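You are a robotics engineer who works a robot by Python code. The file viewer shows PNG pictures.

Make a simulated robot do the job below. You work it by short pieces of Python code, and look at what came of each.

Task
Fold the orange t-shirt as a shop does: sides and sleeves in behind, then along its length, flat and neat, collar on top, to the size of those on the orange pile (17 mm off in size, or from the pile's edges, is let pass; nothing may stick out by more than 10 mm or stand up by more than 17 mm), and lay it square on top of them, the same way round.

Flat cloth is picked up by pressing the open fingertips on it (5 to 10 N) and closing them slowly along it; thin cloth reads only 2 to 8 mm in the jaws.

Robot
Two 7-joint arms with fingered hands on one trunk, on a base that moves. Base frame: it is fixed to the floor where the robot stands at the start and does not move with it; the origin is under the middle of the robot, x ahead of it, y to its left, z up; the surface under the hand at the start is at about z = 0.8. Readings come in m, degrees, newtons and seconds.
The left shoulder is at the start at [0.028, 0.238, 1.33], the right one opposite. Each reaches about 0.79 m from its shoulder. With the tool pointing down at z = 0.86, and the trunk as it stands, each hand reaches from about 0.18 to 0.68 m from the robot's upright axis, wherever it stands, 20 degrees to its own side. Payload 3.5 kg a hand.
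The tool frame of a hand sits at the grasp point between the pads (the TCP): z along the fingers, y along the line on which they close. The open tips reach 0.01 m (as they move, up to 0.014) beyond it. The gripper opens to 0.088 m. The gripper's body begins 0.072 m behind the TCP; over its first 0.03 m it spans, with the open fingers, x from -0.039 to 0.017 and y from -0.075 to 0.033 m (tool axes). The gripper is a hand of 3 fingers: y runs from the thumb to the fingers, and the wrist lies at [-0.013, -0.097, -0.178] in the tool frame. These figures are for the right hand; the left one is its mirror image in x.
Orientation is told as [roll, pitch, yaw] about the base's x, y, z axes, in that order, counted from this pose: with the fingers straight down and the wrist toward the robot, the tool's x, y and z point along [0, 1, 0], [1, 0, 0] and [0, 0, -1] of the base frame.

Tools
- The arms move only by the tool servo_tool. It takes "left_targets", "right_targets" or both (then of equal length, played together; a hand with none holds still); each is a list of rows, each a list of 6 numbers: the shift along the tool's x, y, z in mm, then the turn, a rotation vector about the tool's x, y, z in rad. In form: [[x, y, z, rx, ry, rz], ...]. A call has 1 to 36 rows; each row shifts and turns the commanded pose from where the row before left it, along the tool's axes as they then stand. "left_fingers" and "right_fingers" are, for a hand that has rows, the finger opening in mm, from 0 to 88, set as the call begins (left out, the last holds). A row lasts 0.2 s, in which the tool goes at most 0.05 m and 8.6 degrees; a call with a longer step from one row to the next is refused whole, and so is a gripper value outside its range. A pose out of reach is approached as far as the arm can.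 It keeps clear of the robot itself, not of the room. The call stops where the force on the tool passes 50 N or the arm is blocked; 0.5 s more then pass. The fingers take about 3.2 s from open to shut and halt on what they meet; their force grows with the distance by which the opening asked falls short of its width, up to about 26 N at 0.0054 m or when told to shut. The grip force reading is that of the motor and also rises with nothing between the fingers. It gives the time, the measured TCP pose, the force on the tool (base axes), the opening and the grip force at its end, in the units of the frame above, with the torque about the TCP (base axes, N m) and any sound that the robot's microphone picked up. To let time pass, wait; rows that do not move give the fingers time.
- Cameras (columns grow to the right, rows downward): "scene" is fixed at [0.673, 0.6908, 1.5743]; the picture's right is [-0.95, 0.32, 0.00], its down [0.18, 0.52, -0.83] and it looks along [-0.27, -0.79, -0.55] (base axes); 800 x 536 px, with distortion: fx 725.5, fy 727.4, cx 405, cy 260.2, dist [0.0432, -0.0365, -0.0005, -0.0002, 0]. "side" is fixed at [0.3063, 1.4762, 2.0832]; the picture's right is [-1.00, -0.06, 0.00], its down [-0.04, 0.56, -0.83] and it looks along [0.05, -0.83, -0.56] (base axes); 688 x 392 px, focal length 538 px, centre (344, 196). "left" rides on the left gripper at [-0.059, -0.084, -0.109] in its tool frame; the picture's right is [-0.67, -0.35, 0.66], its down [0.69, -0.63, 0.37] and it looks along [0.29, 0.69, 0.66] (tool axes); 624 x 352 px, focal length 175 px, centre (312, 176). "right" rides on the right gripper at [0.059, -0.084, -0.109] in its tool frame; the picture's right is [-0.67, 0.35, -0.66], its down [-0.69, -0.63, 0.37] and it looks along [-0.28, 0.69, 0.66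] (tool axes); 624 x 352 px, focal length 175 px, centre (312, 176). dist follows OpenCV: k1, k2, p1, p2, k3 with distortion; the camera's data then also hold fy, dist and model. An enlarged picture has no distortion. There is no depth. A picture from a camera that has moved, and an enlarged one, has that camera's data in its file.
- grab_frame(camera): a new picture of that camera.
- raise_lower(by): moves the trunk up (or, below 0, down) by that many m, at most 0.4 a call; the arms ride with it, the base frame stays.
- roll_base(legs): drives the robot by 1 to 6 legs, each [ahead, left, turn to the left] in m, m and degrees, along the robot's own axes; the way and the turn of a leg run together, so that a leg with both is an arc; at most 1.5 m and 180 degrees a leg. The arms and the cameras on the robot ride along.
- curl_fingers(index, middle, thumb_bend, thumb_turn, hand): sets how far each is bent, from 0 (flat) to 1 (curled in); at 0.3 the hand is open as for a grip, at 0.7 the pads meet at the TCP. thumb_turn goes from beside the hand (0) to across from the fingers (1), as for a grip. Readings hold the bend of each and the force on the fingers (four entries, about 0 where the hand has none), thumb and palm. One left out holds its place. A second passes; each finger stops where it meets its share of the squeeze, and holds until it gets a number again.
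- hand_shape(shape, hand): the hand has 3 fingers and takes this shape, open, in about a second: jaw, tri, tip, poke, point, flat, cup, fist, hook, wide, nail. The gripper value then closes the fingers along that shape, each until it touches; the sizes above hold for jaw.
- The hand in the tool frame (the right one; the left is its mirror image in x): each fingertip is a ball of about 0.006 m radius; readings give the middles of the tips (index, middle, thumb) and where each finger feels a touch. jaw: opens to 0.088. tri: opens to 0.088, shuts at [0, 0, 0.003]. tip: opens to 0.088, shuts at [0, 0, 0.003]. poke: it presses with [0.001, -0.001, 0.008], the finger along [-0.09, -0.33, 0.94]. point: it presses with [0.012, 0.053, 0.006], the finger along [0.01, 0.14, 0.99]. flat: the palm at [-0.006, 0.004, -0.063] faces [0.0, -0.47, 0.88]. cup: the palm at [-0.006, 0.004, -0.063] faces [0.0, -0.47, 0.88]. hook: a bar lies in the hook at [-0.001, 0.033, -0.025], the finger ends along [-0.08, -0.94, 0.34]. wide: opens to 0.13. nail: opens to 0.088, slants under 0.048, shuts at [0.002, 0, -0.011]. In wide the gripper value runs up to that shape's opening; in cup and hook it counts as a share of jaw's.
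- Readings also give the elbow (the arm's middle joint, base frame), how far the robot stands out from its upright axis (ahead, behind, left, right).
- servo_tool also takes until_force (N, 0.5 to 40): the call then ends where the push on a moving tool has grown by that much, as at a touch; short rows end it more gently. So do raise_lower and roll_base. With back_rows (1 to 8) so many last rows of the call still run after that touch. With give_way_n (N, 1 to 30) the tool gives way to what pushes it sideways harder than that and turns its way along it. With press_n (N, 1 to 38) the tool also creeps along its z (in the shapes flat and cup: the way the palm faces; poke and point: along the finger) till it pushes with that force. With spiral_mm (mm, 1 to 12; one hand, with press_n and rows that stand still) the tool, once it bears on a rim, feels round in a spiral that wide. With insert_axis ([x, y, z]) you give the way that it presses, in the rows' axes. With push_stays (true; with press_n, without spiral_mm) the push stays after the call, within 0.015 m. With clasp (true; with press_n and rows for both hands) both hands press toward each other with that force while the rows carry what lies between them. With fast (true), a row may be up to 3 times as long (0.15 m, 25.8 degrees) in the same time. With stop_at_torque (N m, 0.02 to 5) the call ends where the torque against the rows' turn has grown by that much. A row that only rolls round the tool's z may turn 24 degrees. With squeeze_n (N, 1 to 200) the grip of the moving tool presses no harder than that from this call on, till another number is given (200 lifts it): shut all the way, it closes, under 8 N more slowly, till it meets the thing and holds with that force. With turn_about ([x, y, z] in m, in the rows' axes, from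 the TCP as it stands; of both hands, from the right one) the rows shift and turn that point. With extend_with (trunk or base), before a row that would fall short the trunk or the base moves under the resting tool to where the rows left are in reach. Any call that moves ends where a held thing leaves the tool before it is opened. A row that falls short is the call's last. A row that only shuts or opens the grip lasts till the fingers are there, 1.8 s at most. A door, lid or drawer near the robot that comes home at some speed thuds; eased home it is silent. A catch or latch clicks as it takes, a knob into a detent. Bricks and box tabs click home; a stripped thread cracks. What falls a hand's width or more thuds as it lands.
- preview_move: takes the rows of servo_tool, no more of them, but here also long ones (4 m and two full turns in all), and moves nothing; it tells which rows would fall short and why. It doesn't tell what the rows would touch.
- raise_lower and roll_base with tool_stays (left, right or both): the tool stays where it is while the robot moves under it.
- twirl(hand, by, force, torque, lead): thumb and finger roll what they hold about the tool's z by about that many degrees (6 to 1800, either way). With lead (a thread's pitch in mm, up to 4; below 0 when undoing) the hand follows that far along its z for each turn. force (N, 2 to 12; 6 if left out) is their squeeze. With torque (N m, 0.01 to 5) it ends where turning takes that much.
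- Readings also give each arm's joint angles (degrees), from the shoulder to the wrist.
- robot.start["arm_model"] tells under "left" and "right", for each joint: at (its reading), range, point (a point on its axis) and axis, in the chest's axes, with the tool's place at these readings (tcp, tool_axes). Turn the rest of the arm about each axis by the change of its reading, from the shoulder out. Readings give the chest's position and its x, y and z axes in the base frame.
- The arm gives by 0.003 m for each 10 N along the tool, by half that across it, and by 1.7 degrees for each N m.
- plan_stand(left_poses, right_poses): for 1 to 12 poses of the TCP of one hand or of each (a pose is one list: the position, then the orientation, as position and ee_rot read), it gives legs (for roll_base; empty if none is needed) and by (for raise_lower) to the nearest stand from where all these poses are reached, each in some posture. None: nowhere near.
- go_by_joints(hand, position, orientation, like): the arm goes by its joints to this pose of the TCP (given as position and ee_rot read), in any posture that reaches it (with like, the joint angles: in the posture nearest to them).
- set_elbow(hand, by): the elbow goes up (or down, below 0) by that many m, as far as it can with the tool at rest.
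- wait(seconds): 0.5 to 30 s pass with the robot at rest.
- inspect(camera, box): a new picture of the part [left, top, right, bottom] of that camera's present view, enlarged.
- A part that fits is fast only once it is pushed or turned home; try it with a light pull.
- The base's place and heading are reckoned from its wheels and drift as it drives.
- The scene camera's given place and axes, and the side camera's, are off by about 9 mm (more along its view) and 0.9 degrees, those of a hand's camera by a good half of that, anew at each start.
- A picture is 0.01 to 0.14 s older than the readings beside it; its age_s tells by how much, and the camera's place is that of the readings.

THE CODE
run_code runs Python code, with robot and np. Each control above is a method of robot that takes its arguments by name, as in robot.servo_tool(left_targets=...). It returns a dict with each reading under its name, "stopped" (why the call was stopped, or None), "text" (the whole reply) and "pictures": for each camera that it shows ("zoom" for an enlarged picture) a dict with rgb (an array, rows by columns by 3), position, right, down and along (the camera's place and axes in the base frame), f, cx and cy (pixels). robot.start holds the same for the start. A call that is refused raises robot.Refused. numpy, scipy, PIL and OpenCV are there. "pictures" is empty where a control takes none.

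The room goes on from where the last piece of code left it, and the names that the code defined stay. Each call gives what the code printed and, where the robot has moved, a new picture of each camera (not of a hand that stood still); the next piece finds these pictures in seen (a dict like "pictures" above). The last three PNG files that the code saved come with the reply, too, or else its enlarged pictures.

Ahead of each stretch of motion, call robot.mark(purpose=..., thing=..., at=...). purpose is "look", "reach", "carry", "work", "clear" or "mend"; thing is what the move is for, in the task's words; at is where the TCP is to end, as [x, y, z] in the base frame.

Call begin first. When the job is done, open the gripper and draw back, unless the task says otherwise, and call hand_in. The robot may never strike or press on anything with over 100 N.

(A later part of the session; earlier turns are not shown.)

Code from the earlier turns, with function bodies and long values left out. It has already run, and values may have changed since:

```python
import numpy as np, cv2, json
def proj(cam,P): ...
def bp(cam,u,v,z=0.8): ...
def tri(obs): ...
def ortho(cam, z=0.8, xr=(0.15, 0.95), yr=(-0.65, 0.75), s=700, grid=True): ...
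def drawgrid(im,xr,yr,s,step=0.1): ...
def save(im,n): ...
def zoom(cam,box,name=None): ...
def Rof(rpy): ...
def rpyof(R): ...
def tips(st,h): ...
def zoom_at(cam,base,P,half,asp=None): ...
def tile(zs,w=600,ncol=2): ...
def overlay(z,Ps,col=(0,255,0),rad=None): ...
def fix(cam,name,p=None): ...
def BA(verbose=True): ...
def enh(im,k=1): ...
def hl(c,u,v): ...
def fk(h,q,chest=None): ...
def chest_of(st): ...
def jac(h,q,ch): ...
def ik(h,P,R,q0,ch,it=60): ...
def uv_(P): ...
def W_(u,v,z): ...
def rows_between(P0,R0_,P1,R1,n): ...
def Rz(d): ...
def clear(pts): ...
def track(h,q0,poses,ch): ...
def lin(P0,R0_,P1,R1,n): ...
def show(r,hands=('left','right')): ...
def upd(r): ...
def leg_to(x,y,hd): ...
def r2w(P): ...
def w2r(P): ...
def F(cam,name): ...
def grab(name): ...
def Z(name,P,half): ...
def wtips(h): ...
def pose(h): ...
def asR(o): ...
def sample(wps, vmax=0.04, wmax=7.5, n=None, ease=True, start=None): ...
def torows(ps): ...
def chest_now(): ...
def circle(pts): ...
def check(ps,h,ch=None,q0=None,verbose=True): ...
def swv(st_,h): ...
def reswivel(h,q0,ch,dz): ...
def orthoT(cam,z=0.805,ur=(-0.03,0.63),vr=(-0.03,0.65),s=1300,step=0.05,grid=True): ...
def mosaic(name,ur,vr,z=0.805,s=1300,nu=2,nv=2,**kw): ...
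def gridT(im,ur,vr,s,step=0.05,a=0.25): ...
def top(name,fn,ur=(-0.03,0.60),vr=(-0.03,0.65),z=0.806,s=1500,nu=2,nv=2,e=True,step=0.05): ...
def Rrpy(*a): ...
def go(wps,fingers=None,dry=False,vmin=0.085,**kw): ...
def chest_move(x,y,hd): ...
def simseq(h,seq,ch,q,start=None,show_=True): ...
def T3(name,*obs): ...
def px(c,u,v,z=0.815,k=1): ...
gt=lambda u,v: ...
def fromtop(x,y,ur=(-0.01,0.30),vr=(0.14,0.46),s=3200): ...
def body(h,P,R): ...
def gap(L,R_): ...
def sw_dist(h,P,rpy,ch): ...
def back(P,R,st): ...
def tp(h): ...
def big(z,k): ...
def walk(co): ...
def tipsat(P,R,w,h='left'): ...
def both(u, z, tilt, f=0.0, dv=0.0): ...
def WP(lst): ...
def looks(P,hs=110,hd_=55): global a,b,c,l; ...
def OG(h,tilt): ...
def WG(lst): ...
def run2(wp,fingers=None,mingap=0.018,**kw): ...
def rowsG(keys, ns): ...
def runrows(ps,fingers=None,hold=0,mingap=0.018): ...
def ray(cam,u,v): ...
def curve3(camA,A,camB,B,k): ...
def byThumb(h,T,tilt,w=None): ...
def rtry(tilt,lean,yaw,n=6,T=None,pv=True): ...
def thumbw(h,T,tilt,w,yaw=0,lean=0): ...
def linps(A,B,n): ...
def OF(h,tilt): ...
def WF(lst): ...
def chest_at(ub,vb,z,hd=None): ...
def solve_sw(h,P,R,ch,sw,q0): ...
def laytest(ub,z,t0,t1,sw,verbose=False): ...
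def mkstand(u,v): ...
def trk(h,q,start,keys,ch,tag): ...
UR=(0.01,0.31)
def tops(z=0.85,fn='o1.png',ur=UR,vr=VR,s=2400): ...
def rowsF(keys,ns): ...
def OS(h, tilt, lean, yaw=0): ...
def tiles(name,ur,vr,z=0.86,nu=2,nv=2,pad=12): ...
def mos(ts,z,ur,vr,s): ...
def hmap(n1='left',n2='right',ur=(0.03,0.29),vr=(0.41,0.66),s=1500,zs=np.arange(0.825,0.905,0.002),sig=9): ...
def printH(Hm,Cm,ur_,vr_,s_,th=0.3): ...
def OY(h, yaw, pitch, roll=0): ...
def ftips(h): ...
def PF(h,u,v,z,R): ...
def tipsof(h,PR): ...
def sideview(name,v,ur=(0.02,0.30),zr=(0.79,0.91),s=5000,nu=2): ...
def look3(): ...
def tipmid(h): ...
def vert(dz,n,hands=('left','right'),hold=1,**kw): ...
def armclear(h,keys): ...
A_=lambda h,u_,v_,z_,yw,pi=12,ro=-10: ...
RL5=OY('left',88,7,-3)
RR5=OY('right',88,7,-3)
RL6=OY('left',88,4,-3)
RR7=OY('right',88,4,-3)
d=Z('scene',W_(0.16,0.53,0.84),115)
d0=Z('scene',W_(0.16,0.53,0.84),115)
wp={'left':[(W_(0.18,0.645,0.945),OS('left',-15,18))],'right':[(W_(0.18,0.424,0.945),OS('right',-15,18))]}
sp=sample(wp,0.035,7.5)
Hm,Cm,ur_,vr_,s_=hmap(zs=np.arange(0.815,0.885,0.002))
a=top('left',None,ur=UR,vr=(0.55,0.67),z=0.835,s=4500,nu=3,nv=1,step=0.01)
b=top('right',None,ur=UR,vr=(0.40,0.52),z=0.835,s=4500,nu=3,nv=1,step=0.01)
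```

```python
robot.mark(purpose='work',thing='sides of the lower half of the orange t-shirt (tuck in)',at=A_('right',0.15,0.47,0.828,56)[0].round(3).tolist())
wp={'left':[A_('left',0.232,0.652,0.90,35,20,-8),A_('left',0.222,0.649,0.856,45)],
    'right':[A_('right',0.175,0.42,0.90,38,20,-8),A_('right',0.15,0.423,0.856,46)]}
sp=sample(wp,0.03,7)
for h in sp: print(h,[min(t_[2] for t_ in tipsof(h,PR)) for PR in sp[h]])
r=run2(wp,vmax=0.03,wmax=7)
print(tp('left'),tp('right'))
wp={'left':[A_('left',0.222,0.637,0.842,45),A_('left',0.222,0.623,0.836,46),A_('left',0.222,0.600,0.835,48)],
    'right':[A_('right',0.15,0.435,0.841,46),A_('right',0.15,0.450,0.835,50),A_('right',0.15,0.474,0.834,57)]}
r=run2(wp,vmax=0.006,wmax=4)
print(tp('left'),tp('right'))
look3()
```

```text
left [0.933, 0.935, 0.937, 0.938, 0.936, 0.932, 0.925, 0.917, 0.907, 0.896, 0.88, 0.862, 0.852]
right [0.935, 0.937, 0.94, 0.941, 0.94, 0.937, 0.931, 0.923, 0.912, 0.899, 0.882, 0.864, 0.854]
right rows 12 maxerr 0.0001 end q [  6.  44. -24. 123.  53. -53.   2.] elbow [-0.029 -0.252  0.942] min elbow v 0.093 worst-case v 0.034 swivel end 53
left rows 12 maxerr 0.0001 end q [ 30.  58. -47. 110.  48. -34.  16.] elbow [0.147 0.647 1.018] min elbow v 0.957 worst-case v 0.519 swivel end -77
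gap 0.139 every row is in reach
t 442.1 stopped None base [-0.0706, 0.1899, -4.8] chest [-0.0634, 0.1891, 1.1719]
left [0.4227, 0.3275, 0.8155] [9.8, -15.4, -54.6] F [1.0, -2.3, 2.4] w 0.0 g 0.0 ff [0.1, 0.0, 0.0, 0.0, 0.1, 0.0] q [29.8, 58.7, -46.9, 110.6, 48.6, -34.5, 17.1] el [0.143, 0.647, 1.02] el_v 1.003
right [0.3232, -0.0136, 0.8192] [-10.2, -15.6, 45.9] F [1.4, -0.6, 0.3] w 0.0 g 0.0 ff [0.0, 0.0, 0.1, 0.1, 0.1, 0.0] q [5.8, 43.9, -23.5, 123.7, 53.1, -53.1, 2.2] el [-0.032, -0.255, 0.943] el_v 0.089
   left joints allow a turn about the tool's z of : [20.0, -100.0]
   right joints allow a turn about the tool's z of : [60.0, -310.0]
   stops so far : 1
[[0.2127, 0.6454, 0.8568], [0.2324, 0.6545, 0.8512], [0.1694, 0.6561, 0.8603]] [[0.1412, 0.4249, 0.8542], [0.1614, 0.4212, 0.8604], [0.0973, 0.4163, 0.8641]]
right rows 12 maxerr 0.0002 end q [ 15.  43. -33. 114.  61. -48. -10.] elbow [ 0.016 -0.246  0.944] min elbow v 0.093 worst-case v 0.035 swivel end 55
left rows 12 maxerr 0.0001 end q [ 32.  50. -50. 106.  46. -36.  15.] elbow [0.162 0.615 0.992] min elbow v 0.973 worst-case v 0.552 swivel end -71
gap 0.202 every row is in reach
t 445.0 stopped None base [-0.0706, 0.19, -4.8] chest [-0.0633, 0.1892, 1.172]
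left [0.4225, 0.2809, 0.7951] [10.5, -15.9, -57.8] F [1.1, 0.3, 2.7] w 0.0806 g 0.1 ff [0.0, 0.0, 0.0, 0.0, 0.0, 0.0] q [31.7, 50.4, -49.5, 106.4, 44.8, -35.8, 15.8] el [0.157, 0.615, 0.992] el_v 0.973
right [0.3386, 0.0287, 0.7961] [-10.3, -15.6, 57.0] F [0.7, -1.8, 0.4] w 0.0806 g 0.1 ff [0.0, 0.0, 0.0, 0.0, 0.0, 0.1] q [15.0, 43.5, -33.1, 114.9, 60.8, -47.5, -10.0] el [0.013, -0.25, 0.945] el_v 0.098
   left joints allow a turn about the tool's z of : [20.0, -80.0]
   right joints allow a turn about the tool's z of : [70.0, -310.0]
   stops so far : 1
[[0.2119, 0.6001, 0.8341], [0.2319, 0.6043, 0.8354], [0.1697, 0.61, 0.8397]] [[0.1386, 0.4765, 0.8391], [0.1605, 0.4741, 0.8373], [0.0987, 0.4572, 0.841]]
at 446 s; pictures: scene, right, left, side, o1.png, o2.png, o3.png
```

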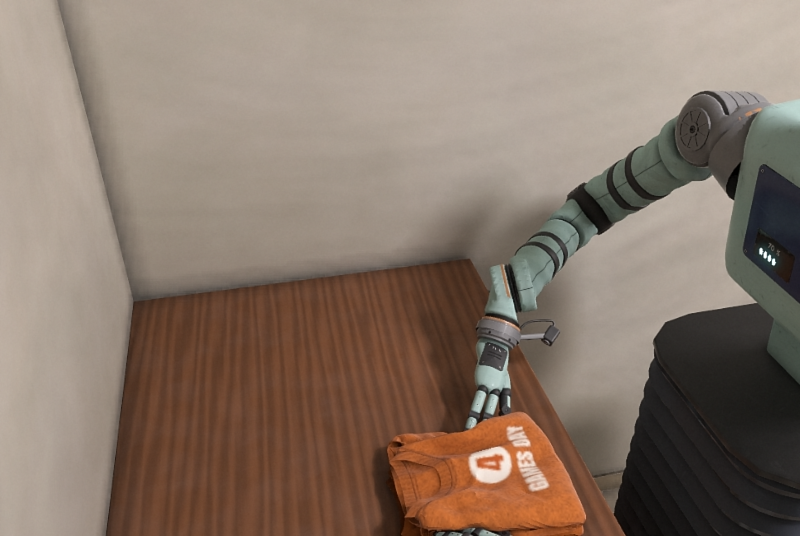

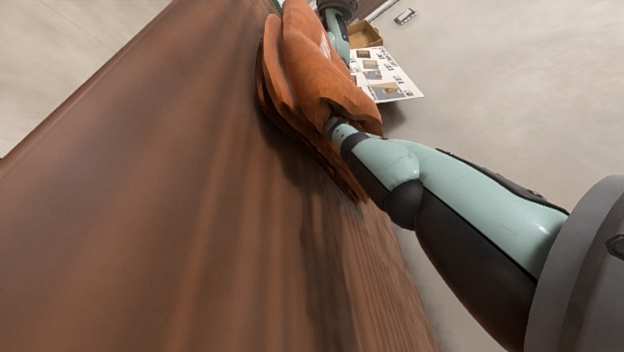

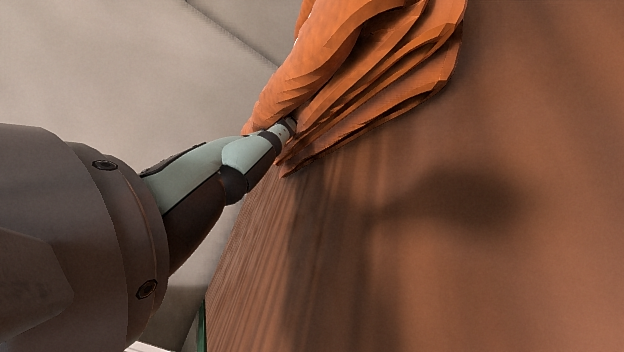

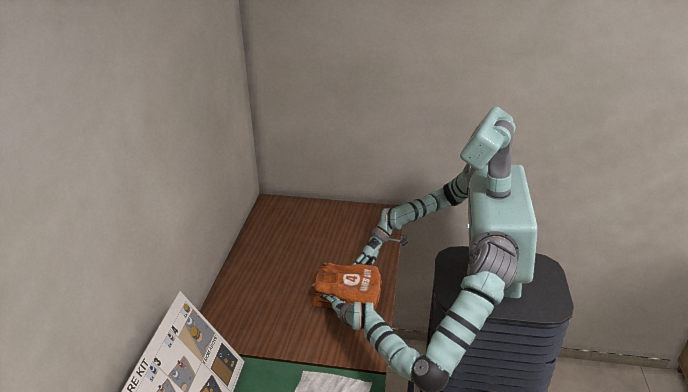

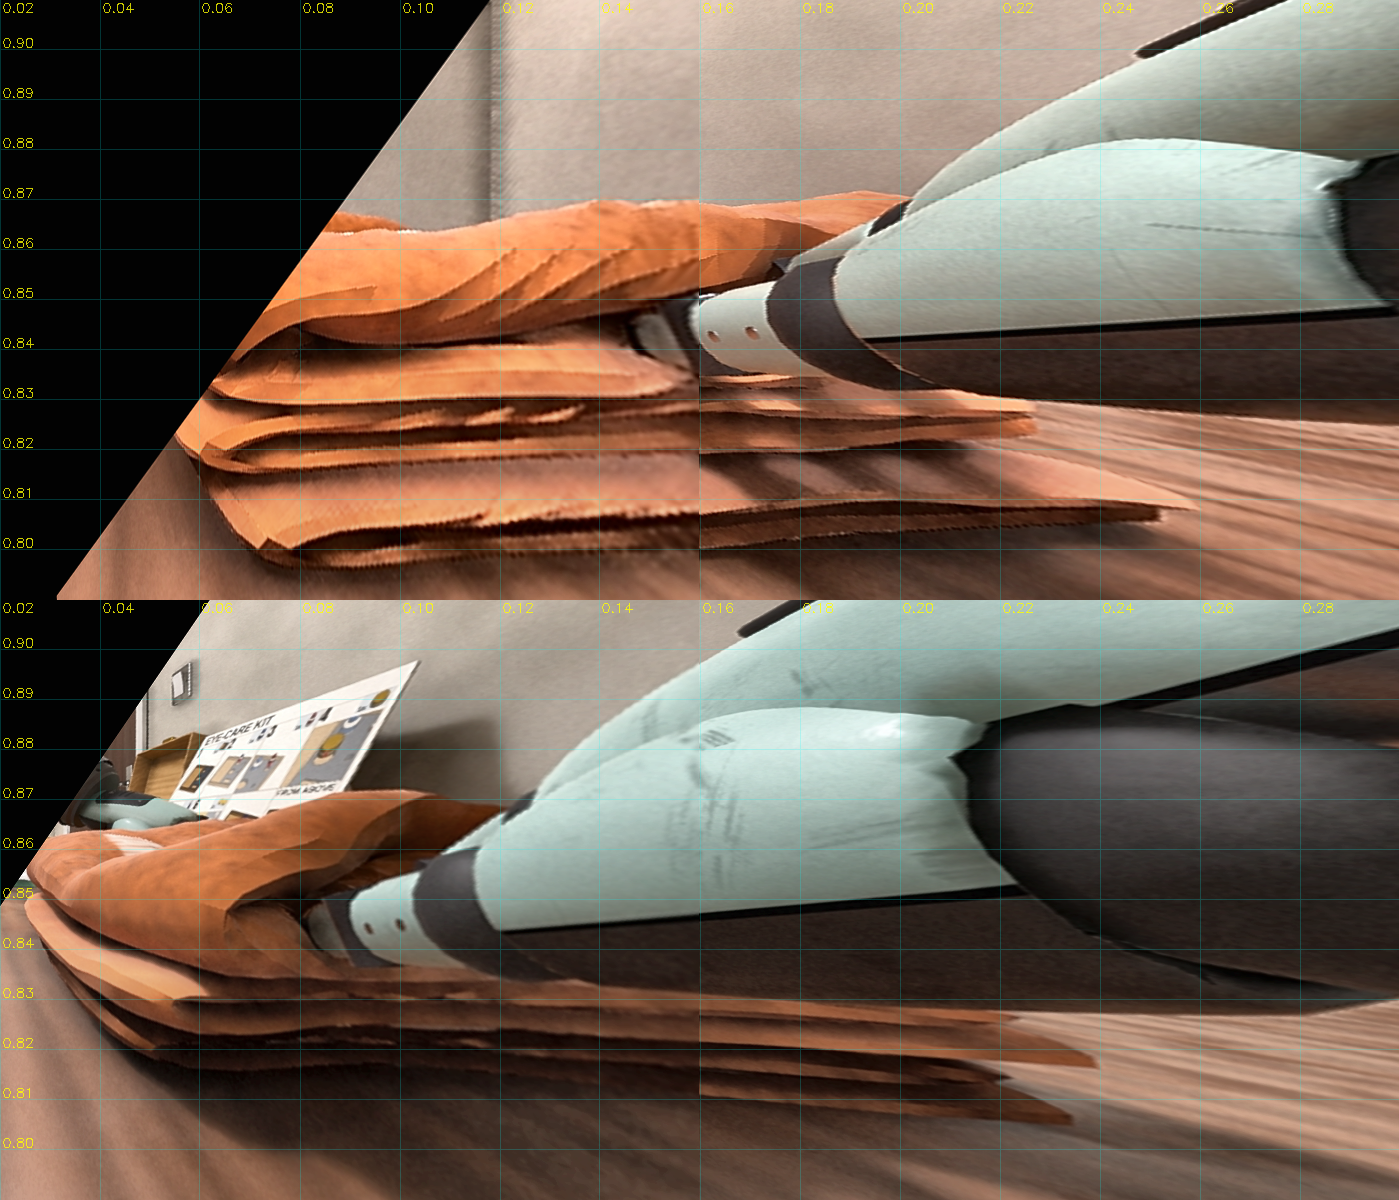

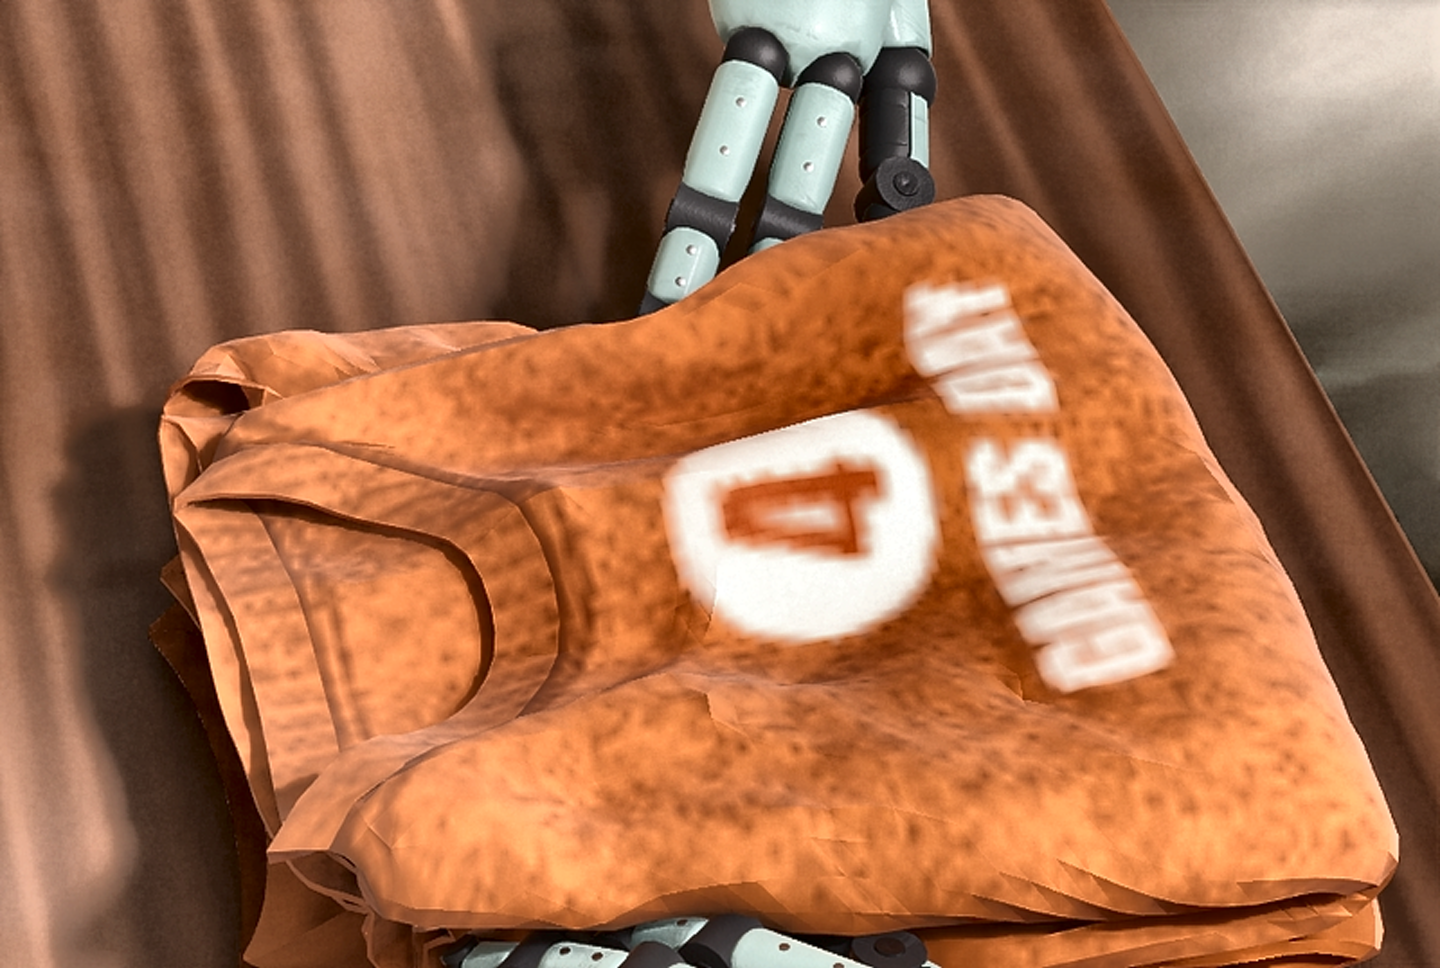

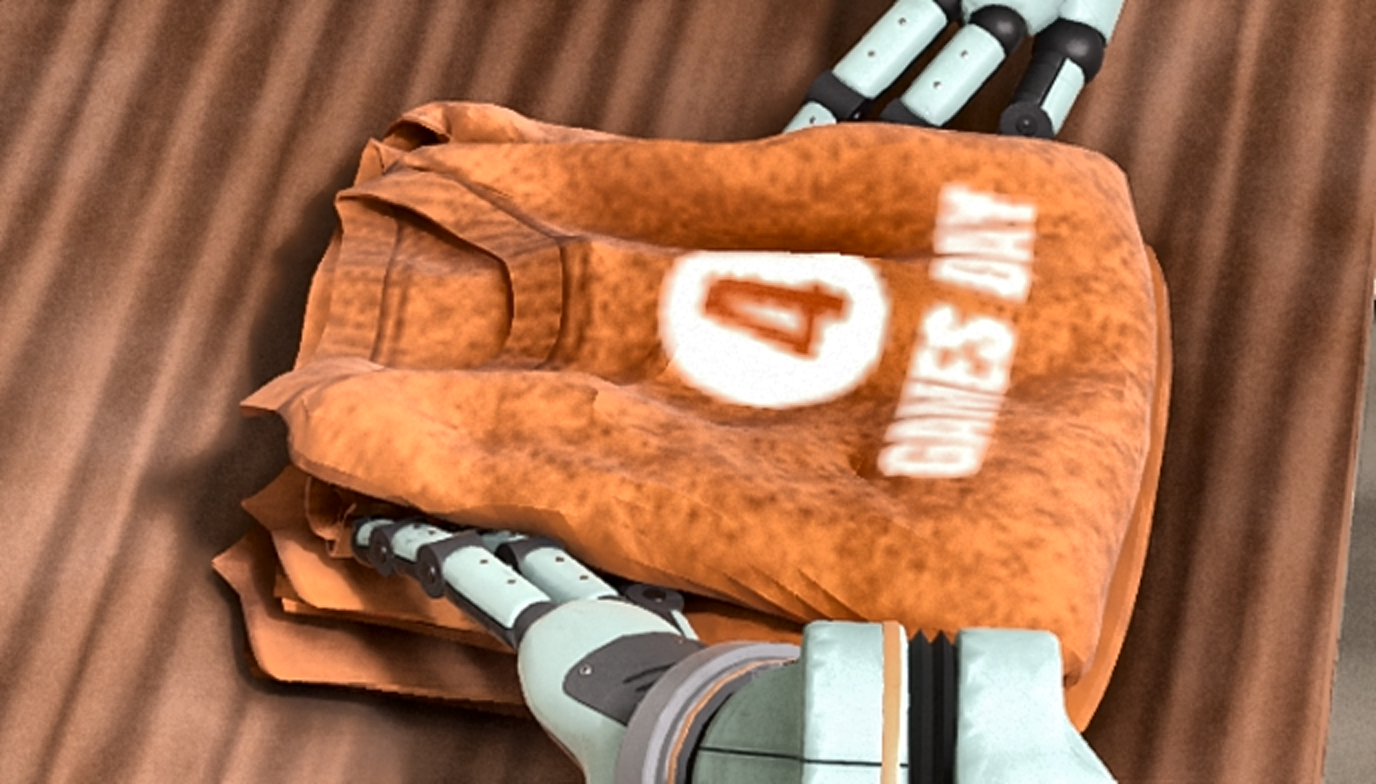

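```python
r=vert({'left':-0.010,'right':-0.012},3,hold=5,until_force=10)
look3()
```

```text
t 447.6 stopped None base [-0.0706, 0.1899, -4.8] chest [-0.0644, 0.1892, 1.172]
left [0.4222, 0.2805, 0.7864] [10.4, -16.2, -57.8] F [1.5, 0.1, 4.3] w 0.0 g 0.1 ff [0.0, 0.0, 0.0, 0.0, 0.1, 0.0] q [31.3, 49.6, -50.0, 104.8, 44.0, -33.8, 14.7] el [0.155, 0.613, 0.988] el_v 0.97
right [0.3381, 0.0289, 0.7864] [-10.2, -16.3, 56.9] F [0.6, -1.0, 6.1] w 0.0806 g 0.0 ff [0.0, 0.0, 0.1, 0.0, 0.0, 0.0] q [14.5, 43.0, -33.8, 113.2, 60.7, -44.8, -12.4] el [0.01, -0.248, 0.943] el_v 0.1
   left_mean force : [1.59, 0.0, 4.46]
   right_mean force : [0.36, -1.35, 5.15]
   left joints allow a turn about the tool's z of : [20.0, -80.0]
   right joints allow a turn about the tool's z of : [60.0, -310.0]
   stops so far : 1
[[0.2116, 0.5978, 0.8275], [0.2319, 0.6023, 0.828], [0.1687, 0.6097, 0.8316]] [[0.1387, 0.4749, 0.8259], [0.1597, 0.4723, 0.8246], [0.0974, 0.4573, 0.8302]]
at 450 s; pictures: scene, right, left, side, o1.png, o2.png, o3.png
```

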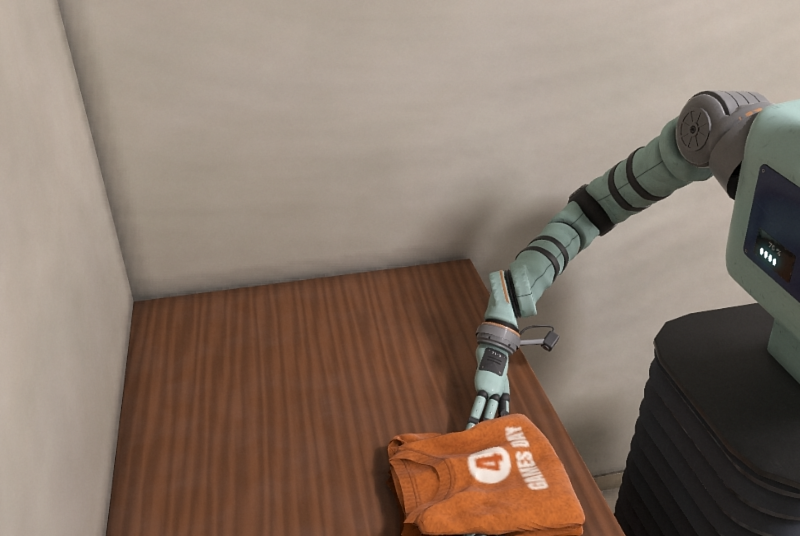

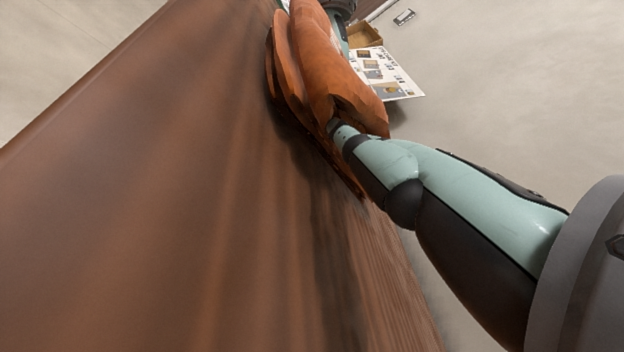

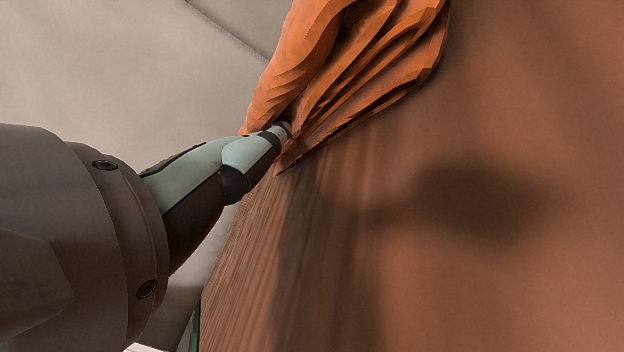

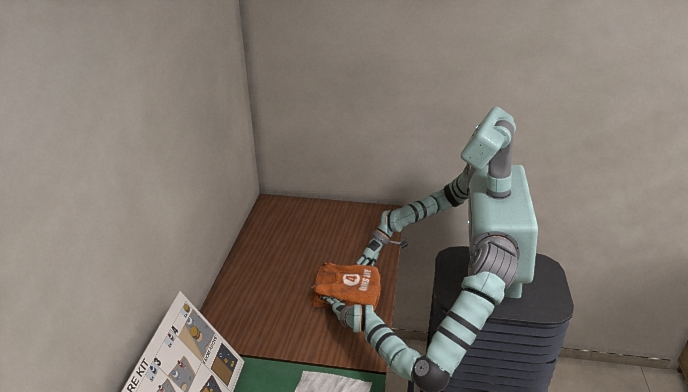

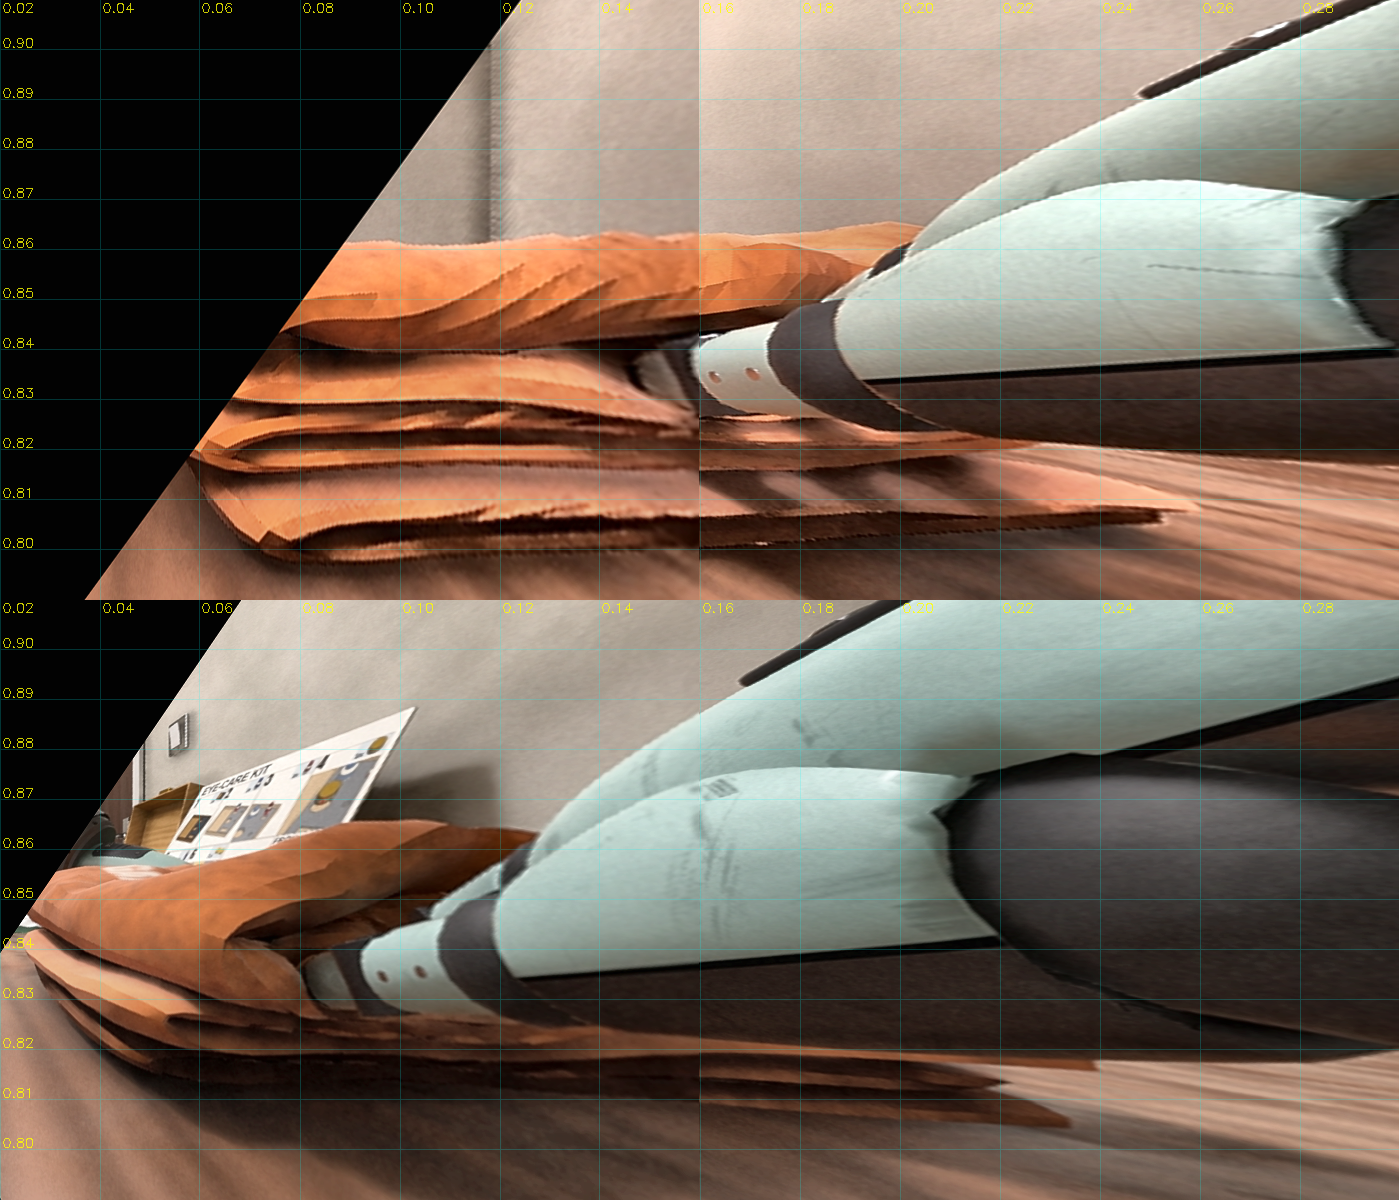

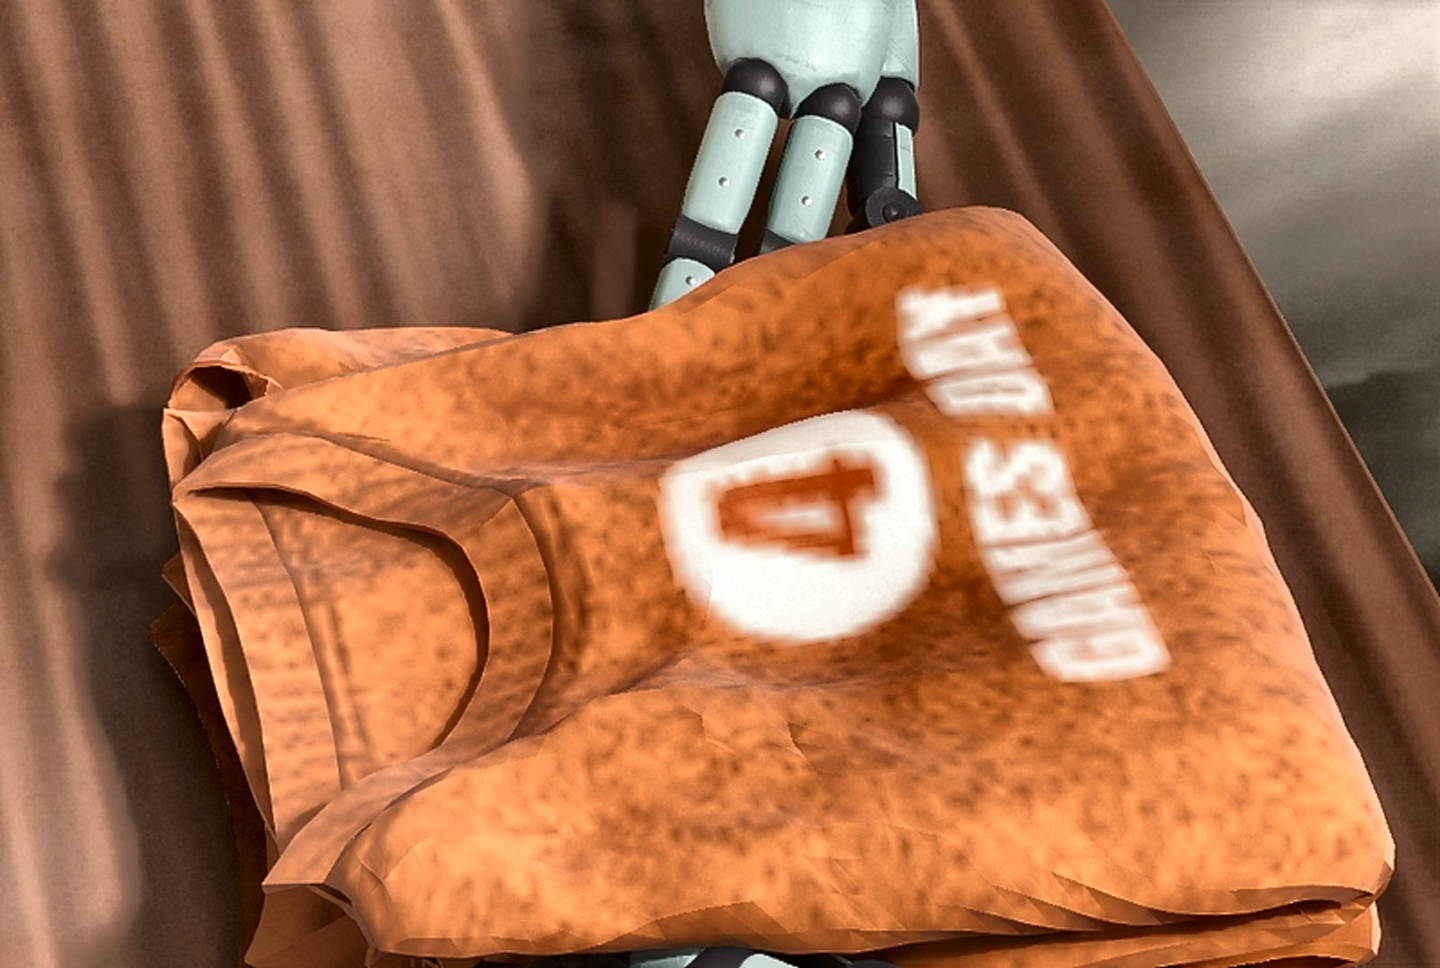

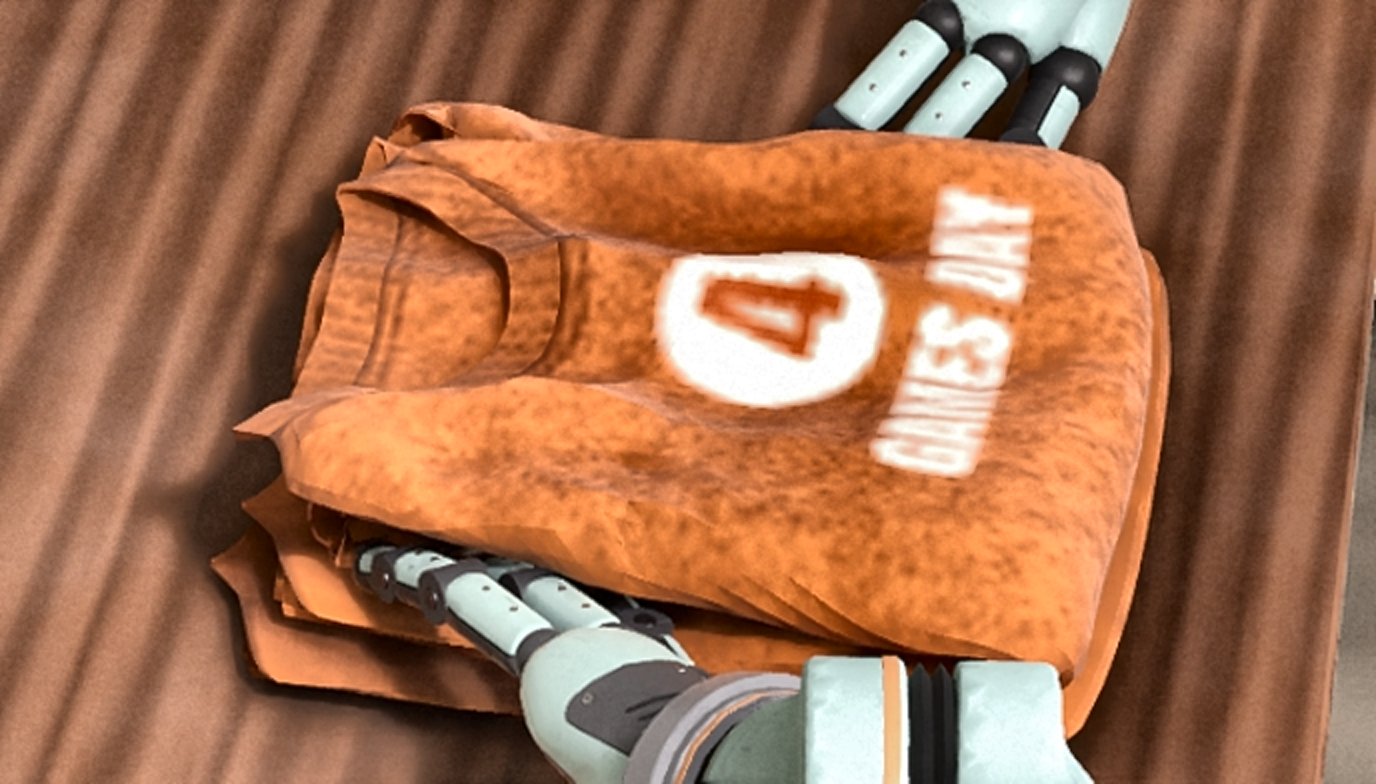

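```python
def one(h,keys,**kw):
    o='left' if h=='right' else 'right'
    sp=sample({h:keys},kw.get('vmax',0.04),kw.get('wmax',7.5)); check(sp[h],h)
    pv=robot.preview_move(**{h+'_targets':torows(sp[h])}); print(pv['text'].split('\n')[0]); assert pv['text'].startswith('every row')
    r=go({h:keys},**kw); print(tp('left'),tp('right')); return r
r=one('right',[A_('right',0.15,0.474,0.843,57),A_('right',0.15,0.472,0.858,57,16),A_('right',0.153,0.455,0.862,56,17),A_('right',0.158,0.440,0.863,55,17)],vmax=0.007,wmax=4)
d0=Z('scene',W_(0.16,0.53,0.84),115); save(big(d0,1.8),'o3.png')
r=one('right',[A_('right',0.172,0.424,0.865,54,16),A_('right',0.212,0.422,0.858,50,13)],vmax=0.015,wmax=4)
save(np.vstack([sideview('left',0.622),sideview('right',0.445)]),'o1.png')
d=Z('scene',W_(0.16,0.53,0.84),115); save(big(d,1.8),'o2.png')
```

```text
right rows 13 maxerr 0.0002 end q [ 18.  50. -30. 119.  67. -57.  -1.] elbow [ 0.026 -0.273  0.974] min elbow v 0.076 worst-case v 0.042 swivel end 61
every row is in reach
Traceback (most recent call last):
  File "code257", line 6, in <module>
    r=one('right',[A_('right',0.15,0.474,0.843,57),A_('right',0.15,0.472,0.858,57,16),A_('right',0.153,0.455,0.862,56,17),A_('right',0.158,0.440,0.863,55,17)],vmax=0.007,wmax=4)
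  File "code257", line 5, in one
    r=go({h:keys},**kw); print(tp('left'),tp('right')); return r
  File "code54", line 10, in go
    raise RuntimeError('guard: elbow v %.3f wrist v %.3f limit margin %.1f err %.4f'%(m,mw,lim,max(a[1] for a in o)))
RuntimeError: guard: elbow v 0.076 wrist v 0.129 limit margin 24.3 err 0.0002
at 450 s; pictures: scene, side
```

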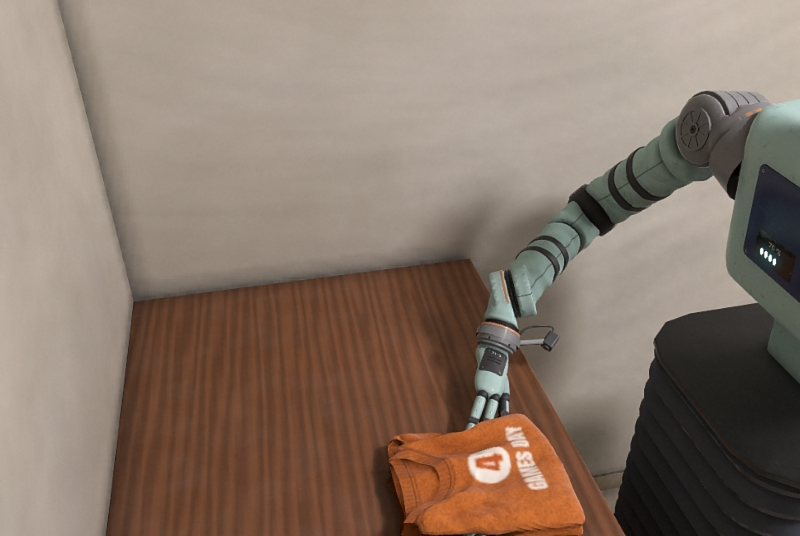

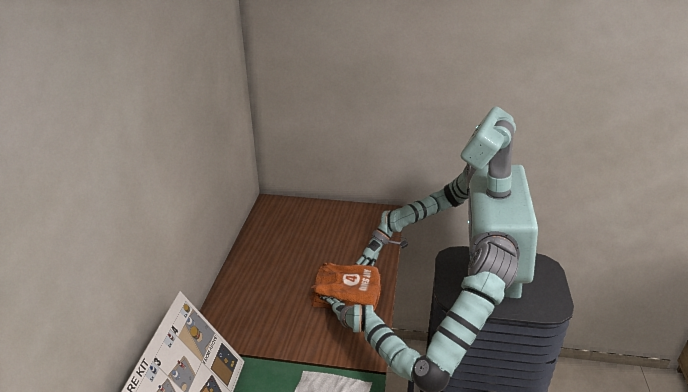

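```python
r=one('right',[A_('right',0.15,0.474,0.843,57),A_('right',0.15,0.473,0.857,57,13)],vmax=0.008,wmax=4)
r=upd(robot.set_elbow(hand='right',by=-0.07)); show(r,('right',)); print(tp('right'))
```

```text
right rows 7 maxerr 0.0001 end q [ 17.  45. -32. 118.  62. -52.  -5.] elbow [ 0.024 -0.254  0.953] min elbow v 0.095 worst-case v 0.055 swivel end 56
every row is in reach
t 451.4 stopped None base [-0.0706, 0.1899, -4.8] chest [-0.0637, 0.1892, 1.172]
right [0.3379, 0.0281, 0.8186] [-10.3, -13.6, 56.9] F [0.9, -0.6, -1.4] w 0.0806 g 0.0 ff [0.0, 0.0, 0.0, 0.0, 0.0, 0.1] q [17.2, 44.9, -32.5, 118.7, 61.1, -53.8, -3.2] el [0.023, -0.2561, 0.953] el_v 0.093
   right joints allow a turn about the tool's z of : [70.0, -300.0]
   stops so far : 1
[[0.2108, 0.5971, 0.8283], [0.2318, 0.6028, 0.8285], [0.1725, 0.6121, 0.8318]] [[0.1394, 0.4756, 0.8546], [0.1603, 0.4739, 0.8561], [0.0978, 0.4572, 0.8627]]
t 452.6 stopped None base [-0.0706, 0.1899, -4.8] chest [-0.0642, 0.1896, 1.1728]
right [0.3383, 0.0284, 0.819] [-10.3, -13.7, 56.9] F [0.4, -1.2, -0.4] w 0.0806 g 0.0 ff [0.0, 0.0, 0.0, 0.0, 0.0, 0.1] q [7.1, 18.5, -11.0, 117.8, 67.3, -79.8, -19.6] el [-0.018, -0.145, 0.882] el_v 0.2
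   stops so far : 1
[[0.1397, 0.4759, 0.8552], [0.1606, 0.4742, 0.8566], [0.0981, 0.4575, 0.8632]]
at 453 s; pictures: scene, right, left, side
```

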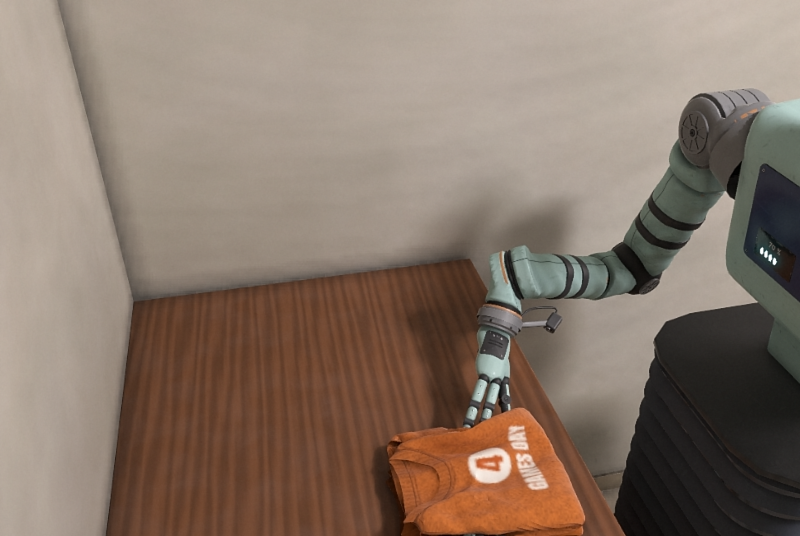

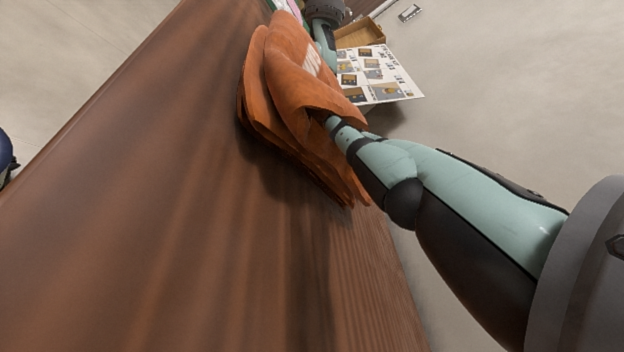

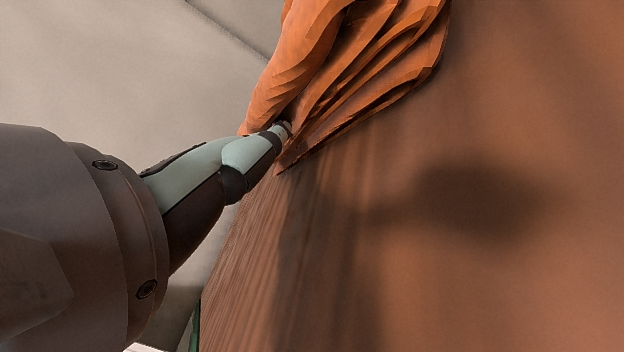

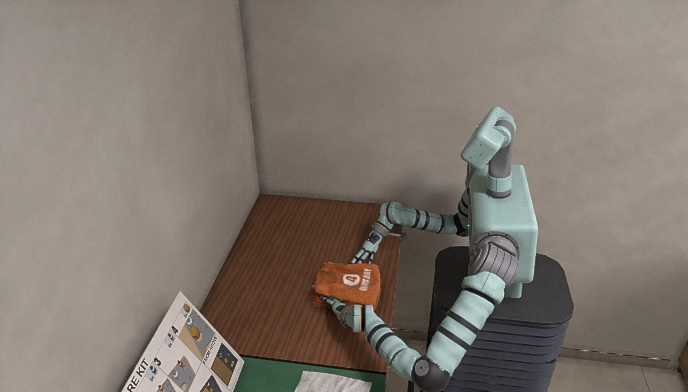

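```python
r=one('right',[A_('right',0.15,0.468,0.861,57,15),A_('right',0.153,0.452,0.863,56,16),A_('right',0.158,0.436,0.863,55,16)],vmax=0.007,wmax=4)
d0=Z('scene',W_(0.16,0.53,0.84),115); save(big(d0,1.8),'o3.png')
r=one('right',[A_('right',0.172,0.423,0.865,54,15),A_('right',0.214,0.422,0.859,50,13)],vmax=0.015,wmax=4)
save(np.vstack([sideview('left',0.622),sideview('right',0.445)]),'o1.png')
d=Z('scene',W_(0.16,0.53,0.84),115); save(big(d,1.8),'o2.png')
```

```text
right rows 9 maxerr 0.0001 end q [  8.  23.  -7. 118.  72. -83. -17.] elbow [-0.012 -0.166  0.891] min elbow v 0.179 worst-case v 0.041 swivel end 27
every row is in reach
t 455.0 stopped None base [-0.0706, 0.1899, -4.8] chest [-0.064, 0.1894, 1.1725]
right [0.3395, -0.0097, 0.8306] [-9.6, -11.7, 55.1] F [-0.7, -1.1, 0.5] w 0.0806 g 0.0 ff [0.1, 0.0, 0.0, 0.1, 0.0, 0.0] q [7.9, 23.1, -7.0, 118.7, 72.6, -83.5, -16.4] el [-0.015, -0.17, 0.891] el_v 0.176
   right joints allow a turn about the tool's z of : [50.0, -300.0]
   stops so far : 1
[[0.2115, 0.5971, 0.8266], [0.2323, 0.603, 0.827], [0.1724, 0.6122, 0.8319]] [[0.1472, 0.4382, 0.8644], [0.1684, 0.4366, 0.8654], [0.1059, 0.4214, 0.8732]]
right rows 6 maxerr 0.0002 end q [ 13.  20.  -5. 109.  69. -77. -21.] elbow [ 0.016 -0.153  0.89 ] min elbow v 0.176 worst-case v 0.038 swivel end 24
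every row is in reach
t 456.7 stopped None base [-0.0706, 0.1899, -4.8] chest [-0.0638, 0.1895, 1.1724]
right [0.3891, -0.0237, 0.8238] [-10.2, -14.2, 49.9] F [0.5, -1.0, 0.8] w 0.0806 g 0.1 ff [0.0, 0.0, 0.1, 0.0, 0.0, 0.1] q [12.7, 20.1, -4.5, 109.6, 69.0, -78.1, -19.9] el [0.012, -0.156, 0.89] el_v 0.192
   right joints allow a turn about the tool's z of : [50.0, -300.0]
   stops so far : 1
[[0.2115, 0.5972, 0.8266], [0.2324, 0.6031, 0.827], [0.172, 0.6133, 0.8323]] [[0.2031, 0.4248, 0.8606], [0.2241, 0.4212, 0.8623], [0.1601, 0.4117, 0.8677]]
at 457 s; pictures: scene, right, side, o3.png, o1.png, o2.png
```

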